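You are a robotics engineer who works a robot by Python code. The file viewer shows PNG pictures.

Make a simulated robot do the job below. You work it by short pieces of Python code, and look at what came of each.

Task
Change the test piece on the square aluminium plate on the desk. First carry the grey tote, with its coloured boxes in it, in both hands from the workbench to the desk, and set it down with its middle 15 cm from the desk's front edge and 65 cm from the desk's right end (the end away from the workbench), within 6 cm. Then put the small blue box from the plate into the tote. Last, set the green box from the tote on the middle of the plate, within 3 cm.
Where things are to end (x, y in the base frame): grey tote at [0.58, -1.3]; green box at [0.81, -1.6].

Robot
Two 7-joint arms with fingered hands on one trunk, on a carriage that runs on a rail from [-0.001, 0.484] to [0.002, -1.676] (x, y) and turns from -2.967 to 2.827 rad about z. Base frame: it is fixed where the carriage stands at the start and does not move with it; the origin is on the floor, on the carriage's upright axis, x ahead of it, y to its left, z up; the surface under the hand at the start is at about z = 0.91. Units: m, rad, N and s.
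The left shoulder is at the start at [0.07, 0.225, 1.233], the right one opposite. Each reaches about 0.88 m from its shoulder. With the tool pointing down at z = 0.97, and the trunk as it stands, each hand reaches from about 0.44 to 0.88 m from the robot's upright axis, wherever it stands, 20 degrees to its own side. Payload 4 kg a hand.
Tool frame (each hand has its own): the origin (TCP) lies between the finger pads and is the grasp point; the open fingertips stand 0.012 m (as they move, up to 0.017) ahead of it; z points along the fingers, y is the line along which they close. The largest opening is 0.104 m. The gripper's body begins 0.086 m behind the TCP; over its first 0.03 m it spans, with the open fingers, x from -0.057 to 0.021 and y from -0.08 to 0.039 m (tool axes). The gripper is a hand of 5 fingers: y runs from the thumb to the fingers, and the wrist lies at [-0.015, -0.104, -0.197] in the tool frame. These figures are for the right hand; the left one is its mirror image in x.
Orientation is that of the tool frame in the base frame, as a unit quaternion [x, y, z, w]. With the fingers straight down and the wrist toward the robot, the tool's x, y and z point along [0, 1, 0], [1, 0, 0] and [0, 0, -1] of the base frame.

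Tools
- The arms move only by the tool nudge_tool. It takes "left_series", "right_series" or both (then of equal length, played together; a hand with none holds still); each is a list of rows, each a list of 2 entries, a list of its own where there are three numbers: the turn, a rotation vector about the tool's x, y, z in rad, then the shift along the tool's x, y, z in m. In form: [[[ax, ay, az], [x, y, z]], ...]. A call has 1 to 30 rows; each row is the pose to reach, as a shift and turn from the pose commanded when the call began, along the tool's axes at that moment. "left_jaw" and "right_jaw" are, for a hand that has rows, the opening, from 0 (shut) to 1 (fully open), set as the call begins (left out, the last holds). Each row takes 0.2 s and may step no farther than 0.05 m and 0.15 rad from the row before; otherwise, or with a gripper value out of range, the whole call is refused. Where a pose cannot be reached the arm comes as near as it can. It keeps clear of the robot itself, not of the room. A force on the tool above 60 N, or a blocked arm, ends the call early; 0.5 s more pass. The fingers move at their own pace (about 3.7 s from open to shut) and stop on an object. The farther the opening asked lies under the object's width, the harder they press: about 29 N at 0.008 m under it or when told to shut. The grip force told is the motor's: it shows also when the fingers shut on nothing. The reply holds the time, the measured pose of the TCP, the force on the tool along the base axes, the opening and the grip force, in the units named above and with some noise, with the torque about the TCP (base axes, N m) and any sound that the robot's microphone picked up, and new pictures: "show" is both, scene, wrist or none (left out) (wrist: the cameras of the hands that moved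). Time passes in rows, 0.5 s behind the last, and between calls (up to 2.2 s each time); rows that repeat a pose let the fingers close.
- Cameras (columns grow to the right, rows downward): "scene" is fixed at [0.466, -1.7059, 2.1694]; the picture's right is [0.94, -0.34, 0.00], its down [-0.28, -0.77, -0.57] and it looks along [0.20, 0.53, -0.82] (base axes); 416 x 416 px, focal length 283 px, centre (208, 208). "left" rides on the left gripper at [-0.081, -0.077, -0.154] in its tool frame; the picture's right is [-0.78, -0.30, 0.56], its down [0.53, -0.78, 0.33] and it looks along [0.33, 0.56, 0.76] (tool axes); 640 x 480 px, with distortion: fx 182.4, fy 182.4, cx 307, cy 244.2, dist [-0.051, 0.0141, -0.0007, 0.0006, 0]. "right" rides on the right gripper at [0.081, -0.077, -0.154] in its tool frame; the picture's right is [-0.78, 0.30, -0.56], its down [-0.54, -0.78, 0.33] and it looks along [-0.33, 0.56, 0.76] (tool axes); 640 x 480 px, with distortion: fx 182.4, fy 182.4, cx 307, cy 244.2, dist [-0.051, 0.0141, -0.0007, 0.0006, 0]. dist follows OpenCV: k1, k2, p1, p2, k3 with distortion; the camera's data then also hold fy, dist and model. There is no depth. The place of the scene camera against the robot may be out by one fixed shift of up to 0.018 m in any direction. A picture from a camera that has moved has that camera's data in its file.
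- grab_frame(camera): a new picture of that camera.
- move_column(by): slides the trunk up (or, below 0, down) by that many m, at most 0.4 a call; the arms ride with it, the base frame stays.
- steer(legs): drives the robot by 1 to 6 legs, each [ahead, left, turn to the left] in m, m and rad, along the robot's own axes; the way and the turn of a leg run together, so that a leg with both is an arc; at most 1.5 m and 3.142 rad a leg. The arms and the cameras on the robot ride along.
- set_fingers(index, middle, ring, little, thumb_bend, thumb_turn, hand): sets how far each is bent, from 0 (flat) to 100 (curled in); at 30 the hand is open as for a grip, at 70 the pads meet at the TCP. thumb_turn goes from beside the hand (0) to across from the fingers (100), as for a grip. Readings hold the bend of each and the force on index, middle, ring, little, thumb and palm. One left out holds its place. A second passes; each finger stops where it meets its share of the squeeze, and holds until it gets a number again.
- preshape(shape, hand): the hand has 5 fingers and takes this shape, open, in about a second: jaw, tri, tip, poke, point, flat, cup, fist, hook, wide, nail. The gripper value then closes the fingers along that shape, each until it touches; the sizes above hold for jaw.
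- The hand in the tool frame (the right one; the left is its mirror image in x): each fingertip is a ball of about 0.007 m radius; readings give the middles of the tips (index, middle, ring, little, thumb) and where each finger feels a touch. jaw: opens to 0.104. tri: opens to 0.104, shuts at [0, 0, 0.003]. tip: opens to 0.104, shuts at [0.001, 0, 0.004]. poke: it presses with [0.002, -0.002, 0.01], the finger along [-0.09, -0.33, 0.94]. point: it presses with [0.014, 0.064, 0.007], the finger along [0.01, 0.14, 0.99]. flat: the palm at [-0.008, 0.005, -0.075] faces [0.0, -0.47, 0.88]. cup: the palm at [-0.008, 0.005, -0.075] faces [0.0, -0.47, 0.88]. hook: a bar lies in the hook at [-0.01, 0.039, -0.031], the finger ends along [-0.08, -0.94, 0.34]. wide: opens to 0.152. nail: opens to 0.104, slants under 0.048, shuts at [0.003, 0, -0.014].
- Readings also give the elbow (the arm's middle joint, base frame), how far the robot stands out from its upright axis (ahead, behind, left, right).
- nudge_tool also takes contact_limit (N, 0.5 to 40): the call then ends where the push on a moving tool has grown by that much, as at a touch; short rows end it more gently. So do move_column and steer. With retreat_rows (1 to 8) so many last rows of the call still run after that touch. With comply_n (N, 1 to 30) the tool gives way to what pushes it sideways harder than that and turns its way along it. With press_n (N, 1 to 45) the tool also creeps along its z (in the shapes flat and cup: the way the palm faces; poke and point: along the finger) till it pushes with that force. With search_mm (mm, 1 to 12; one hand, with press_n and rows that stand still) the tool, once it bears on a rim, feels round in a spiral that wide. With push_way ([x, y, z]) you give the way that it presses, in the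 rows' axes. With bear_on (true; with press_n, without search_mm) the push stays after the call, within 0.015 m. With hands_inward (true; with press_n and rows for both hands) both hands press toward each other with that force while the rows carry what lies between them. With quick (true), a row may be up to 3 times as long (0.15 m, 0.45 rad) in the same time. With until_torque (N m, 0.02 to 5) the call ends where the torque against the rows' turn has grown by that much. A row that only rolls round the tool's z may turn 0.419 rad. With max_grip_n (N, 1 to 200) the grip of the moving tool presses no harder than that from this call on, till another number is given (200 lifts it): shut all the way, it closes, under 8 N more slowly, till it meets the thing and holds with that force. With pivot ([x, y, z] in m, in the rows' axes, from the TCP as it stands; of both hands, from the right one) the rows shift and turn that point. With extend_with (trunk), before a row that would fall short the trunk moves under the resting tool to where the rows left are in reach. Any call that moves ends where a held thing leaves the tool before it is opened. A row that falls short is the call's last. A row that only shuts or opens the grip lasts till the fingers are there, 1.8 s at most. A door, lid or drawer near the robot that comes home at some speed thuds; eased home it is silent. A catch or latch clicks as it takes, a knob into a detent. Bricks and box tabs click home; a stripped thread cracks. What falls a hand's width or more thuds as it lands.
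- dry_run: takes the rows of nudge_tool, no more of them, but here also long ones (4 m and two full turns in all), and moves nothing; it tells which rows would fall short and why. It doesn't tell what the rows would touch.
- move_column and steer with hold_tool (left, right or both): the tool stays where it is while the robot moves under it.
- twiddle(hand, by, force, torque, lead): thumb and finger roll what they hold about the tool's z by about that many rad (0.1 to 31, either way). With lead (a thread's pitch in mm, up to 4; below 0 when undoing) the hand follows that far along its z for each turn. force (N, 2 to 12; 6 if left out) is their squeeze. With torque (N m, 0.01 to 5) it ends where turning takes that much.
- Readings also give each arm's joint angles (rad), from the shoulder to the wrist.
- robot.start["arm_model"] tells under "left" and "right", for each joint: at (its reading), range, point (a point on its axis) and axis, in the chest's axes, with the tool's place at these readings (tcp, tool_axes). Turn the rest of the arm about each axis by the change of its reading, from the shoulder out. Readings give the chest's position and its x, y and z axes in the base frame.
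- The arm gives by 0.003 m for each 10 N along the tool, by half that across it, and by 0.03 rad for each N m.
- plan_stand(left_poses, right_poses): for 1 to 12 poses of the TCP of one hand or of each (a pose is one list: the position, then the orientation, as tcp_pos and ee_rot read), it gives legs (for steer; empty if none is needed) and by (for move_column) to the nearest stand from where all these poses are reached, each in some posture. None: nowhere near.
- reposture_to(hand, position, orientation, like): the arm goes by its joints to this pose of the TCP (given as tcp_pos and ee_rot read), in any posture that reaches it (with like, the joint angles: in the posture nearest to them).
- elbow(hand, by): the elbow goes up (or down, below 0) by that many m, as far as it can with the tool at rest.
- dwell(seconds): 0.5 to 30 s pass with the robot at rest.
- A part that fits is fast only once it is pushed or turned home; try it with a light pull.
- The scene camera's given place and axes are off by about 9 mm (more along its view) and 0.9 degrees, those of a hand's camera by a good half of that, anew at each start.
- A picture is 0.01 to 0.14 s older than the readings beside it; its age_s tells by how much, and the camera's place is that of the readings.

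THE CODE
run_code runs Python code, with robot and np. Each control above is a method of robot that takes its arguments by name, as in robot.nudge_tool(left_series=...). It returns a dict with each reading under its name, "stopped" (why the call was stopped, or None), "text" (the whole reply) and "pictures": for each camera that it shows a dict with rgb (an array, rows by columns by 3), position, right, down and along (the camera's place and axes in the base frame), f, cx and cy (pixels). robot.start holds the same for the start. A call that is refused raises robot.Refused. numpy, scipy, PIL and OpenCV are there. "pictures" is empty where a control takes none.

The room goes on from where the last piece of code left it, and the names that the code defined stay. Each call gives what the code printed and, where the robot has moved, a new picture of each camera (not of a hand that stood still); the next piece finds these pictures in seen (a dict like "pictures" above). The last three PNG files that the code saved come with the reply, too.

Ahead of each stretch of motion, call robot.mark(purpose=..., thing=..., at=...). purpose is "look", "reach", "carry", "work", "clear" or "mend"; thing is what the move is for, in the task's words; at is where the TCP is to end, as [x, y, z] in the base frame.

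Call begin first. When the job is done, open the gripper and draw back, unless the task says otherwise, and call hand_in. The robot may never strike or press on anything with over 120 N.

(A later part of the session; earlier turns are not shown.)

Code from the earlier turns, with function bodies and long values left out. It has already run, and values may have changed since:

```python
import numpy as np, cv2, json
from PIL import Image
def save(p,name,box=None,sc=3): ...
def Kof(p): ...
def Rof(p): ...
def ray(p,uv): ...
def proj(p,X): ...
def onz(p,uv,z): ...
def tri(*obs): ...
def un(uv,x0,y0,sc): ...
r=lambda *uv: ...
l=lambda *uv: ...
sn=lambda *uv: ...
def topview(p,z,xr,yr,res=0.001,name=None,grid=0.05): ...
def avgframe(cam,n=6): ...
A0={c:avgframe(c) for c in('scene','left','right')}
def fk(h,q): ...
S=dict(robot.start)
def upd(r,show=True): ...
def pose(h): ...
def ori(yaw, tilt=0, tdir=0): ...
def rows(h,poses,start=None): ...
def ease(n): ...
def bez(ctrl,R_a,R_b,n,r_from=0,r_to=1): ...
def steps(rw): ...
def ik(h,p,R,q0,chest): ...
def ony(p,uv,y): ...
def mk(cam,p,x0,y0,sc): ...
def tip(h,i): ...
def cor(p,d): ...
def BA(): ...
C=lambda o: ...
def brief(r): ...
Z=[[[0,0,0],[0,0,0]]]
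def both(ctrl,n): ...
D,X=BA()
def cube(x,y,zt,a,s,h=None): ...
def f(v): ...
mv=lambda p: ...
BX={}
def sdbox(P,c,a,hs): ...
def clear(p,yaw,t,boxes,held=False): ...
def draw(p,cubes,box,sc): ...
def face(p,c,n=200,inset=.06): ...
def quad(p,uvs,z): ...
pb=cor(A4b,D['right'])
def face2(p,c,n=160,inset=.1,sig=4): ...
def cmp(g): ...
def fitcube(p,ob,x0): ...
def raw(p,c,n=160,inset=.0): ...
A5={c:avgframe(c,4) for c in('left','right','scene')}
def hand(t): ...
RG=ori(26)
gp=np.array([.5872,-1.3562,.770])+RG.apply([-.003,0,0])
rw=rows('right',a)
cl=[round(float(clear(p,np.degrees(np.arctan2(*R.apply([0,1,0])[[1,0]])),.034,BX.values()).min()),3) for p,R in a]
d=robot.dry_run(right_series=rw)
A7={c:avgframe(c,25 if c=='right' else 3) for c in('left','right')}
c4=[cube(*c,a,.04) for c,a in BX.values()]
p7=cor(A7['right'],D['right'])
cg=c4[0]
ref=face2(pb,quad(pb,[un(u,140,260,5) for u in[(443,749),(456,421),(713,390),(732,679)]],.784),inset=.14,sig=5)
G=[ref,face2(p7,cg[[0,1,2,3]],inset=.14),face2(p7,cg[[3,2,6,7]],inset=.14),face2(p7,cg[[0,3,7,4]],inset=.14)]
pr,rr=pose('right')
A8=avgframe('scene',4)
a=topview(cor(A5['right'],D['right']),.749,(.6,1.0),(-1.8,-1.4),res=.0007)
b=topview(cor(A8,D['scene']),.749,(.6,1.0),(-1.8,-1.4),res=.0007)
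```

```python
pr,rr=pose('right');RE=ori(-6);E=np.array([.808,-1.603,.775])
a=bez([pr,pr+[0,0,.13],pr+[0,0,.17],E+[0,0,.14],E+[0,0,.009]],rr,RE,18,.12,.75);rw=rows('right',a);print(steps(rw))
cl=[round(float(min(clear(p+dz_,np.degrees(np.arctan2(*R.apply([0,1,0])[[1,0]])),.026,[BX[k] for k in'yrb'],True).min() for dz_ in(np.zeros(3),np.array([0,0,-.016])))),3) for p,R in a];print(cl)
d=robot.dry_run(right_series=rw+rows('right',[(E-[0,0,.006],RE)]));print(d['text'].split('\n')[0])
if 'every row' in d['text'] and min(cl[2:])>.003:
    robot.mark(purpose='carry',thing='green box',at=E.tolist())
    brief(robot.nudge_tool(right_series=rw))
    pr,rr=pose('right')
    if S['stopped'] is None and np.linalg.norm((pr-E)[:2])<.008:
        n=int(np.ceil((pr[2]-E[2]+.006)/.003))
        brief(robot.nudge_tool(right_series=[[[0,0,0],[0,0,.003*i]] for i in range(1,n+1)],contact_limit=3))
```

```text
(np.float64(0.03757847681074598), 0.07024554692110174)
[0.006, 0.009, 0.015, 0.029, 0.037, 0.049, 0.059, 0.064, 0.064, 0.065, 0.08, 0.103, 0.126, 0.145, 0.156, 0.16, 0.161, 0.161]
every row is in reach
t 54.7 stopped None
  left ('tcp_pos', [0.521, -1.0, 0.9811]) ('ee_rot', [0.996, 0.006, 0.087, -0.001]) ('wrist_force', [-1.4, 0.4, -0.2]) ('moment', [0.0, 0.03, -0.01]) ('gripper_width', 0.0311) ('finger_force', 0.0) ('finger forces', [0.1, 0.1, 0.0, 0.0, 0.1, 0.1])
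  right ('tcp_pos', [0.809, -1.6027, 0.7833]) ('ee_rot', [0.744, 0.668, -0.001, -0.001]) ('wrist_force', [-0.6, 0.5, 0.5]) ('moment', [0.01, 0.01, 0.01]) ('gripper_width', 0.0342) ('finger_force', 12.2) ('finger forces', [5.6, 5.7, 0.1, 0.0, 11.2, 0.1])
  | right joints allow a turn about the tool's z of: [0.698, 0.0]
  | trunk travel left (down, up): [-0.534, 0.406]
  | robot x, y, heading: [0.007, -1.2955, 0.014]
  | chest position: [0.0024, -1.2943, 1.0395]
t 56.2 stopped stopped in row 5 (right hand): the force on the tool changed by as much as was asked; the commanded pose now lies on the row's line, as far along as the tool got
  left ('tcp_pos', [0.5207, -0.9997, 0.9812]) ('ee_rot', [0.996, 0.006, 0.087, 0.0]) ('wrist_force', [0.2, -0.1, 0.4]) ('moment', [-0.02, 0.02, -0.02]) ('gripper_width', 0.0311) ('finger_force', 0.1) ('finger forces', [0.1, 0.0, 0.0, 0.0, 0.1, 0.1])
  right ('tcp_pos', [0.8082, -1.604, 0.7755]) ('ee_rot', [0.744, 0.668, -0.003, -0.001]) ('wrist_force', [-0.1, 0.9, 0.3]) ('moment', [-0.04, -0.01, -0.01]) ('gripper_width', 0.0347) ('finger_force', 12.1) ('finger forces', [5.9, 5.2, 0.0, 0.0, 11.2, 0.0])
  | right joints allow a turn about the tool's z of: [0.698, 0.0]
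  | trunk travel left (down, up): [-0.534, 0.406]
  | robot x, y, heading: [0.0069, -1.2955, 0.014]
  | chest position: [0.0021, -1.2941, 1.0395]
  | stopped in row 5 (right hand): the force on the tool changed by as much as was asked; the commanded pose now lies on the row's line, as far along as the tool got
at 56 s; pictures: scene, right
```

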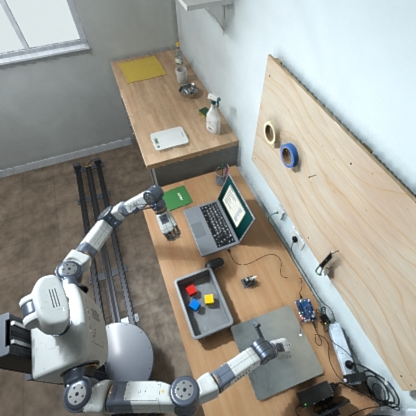

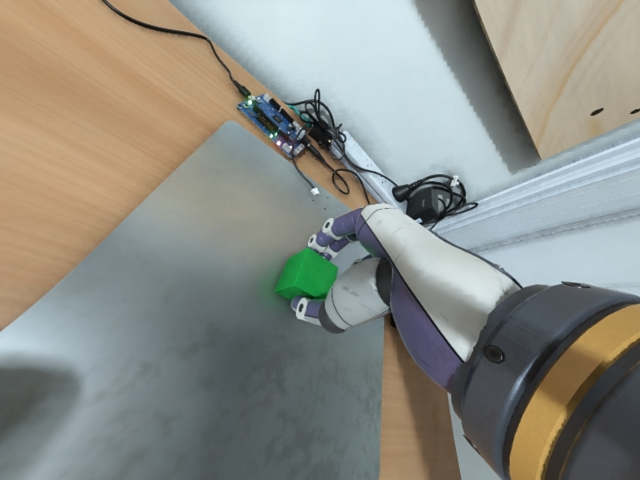

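```python
END=np.array([.63,-1.54,.94])
robot.mark(purpose='clear',thing='green box',at=END.tolist())
brief(robot.nudge_tool(right_series=Z,right_jaw=.58))
pr,rr=pose('right');rw=rows('right',bez([pr,pr+[0,0,.07],pr+[-.03,0,.15],END],rr,rr,11))
d=robot.dry_run(right_series=rw);print(steps(rw),d['text'].split('\n')[0])
if 'every row' in d['text'] and S['right_gripper_width']>.052:
    brief(robot.nudge_tool(right_series=rw,right_jaw=1))
A9={c:avgframe(c,4) for c in('left','right','scene')}
ps=cor(A9['scene'],D['scene'])
topview(ps,.79,(.35,1.05),(-1.85,-.95),name='a.png')
topview(cor(A9['right'],D['right']),.789,(.4,1.05),(-1.85,-1.1),name='b.png')
Image.fromarray(cv2.resize(np.hstack([A0['scene']['rgb'],A9['scene']['rgb']]),None,fx=2,fy=2,interpolation=cv2.INTER_CUBIC)).save('c.png')
```

```text
t 57.8 stopped None
  left ('tcp_pos', [0.5209, -0.9999, 0.9812]) ('ee_rot', [0.996, 0.006, 0.087, 0.0]) ('wrist_force', [-0.6, -0.2, 0.2]) ('moment', [0.04, 0.0, -0.02]) ('gripper_width', 0.0311) ('finger_force', 0.1) ('finger forces', [0.0, 0.0, 0.1, 0.0, 0.0, 0.0])
  right ('tcp_pos', [0.8083, -1.604, 0.7752]) ('ee_rot', [0.744, 0.668, -0.003, -0.001]) ('wrist_force', [-0.6, 0.1, 0.2]) ('moment', [-0.02, -0.04, 0.03]) ('gripper_width', 0.0611) ('finger_force', 0.1) ('finger forces', [0.0, 0.0, 0.0, 0.1, 0.0, 0.1])
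  | right joints allow a turn about the tool's z of: [0.698, 0.0]
  | trunk travel left (down, up): [-0.534, 0.406]
  | robot x, y, heading: [0.0069, -1.2955, 0.014]
  | chest position: [0.0023, -1.2942, 1.0395]
(np.float64(0.03638978078282706), 8.470329472543003e-22) every row is in reach
t 60.5 stopped None
  left ('tcp_pos', [0.521, -0.9998, 0.9811]) ('ee_rot', [0.996, 0.006, 0.087, 0.0]) ('wrist_force', [0.2, 0.1, 0.0]) ('moment', [-0.03, -0.01, 0.0]) ('gripper_width', 0.0311) ('finger_force', 0.1) ('finger forces', [0.0, 0.1, 0.0, 0.1, 0.0, 0.1])
  right ('tcp_pos', [0.6282, -1.5418, 0.9391]) ('ee_rot', [0.744, 0.668, -0.002, 0.0]) ('wrist_force', [-0.1, 0.2, -0.4]) ('moment', [0.01, 0.01, 0.01]) ('gripper_width', 0.0978) ('finger_force', 0.1) ('finger forces', [0.0, 0.0, 0.0, 0.0, 0.0, 0.0])
  | right joints allow a turn about the tool's z of: [2.269, -0.524]
  | trunk travel left (down, up): [-0.534, 0.406]
  | robot x, y, heading: [0.0069, -1.2955, 0.014]
  | chest position: [0.0024, -1.2941, 1.0394]
at 65 s; pictures: scene, right, a.png, b.png, c.png
```

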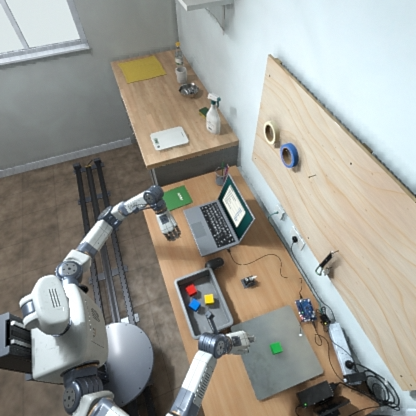

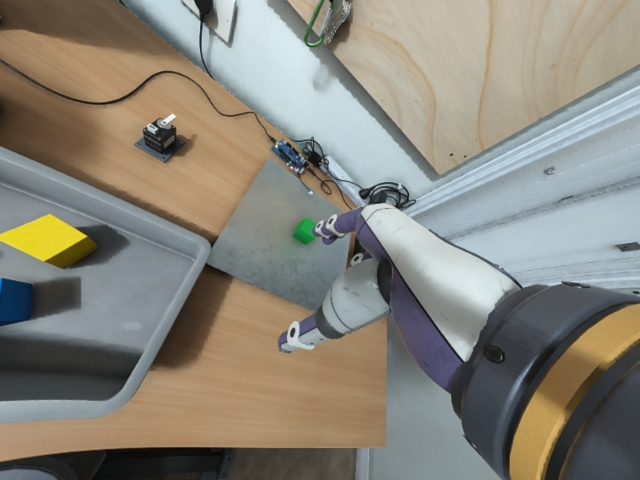

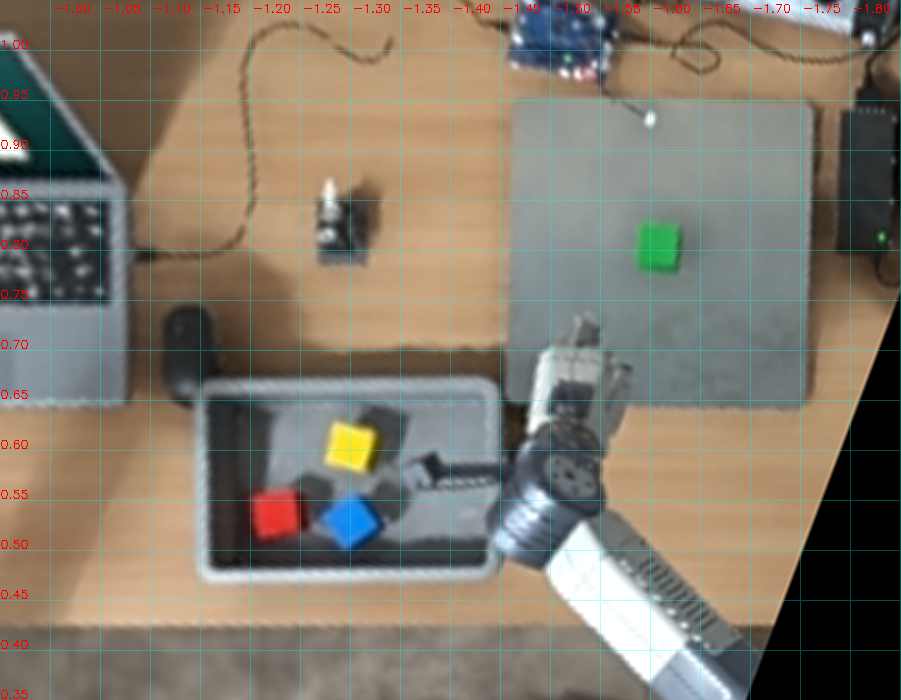

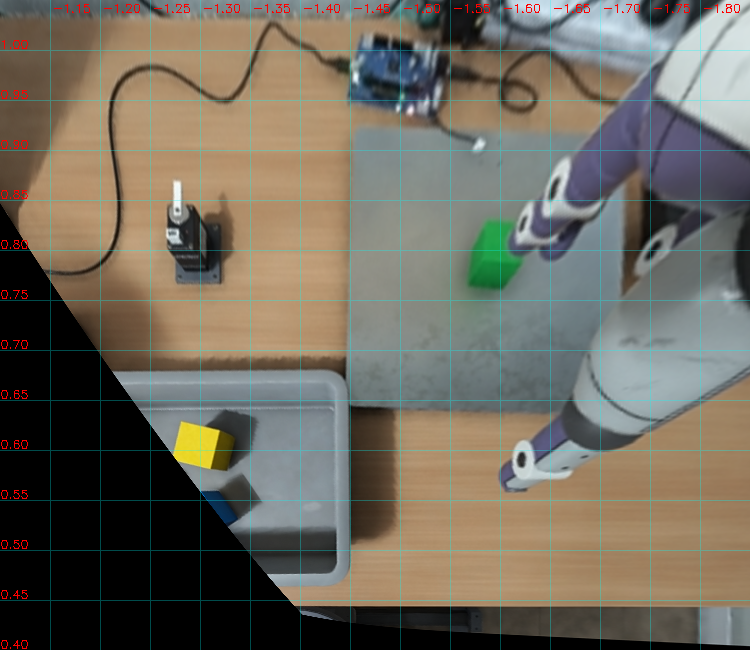

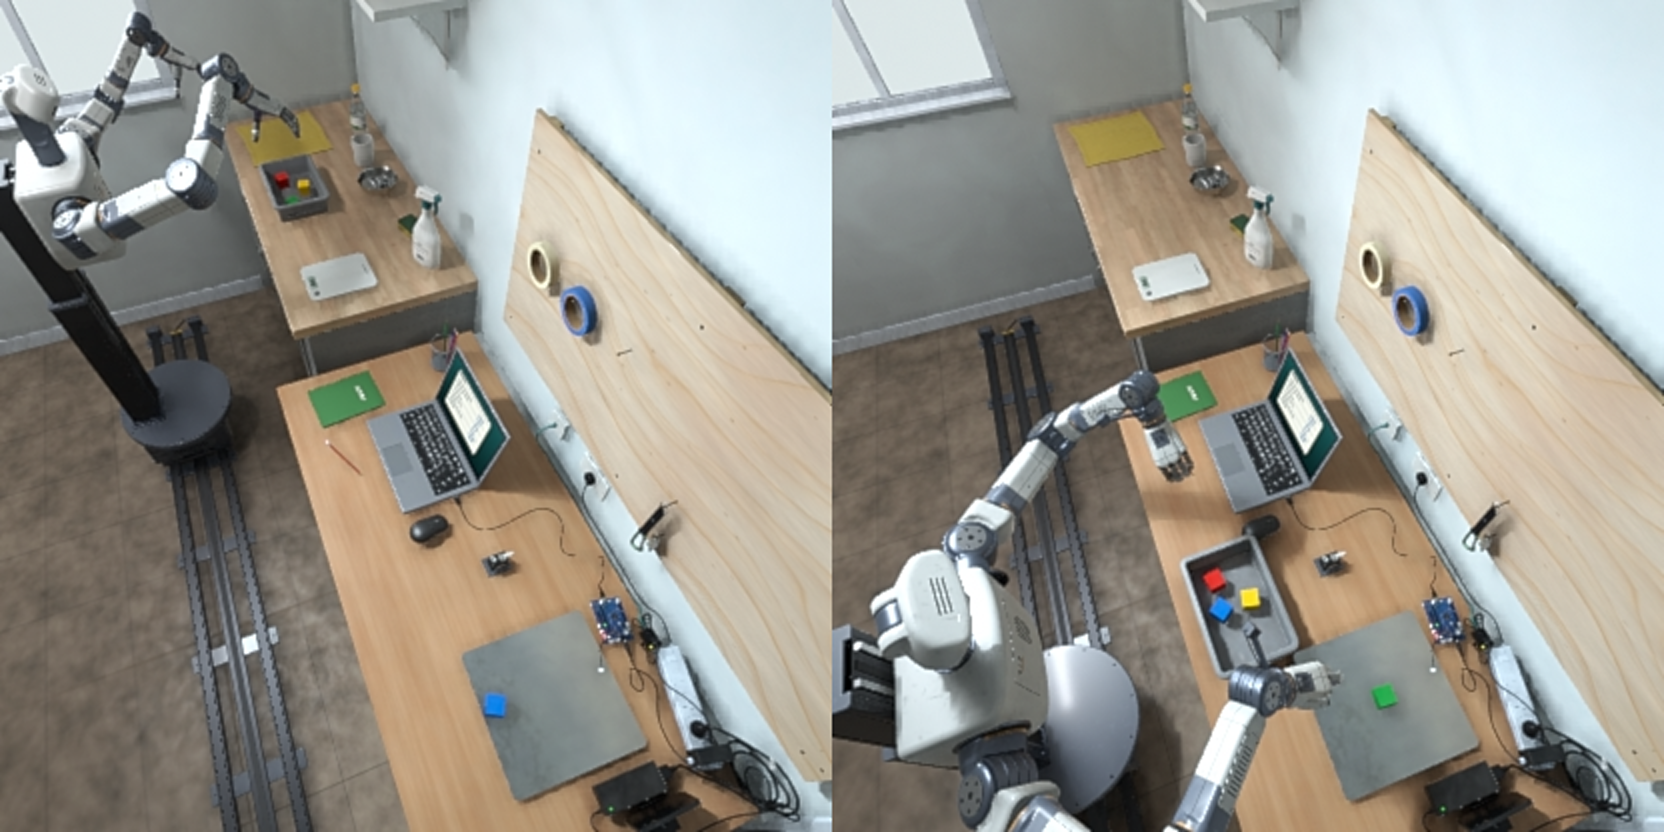

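Request:
hand_in()

```text
Handed in.
```

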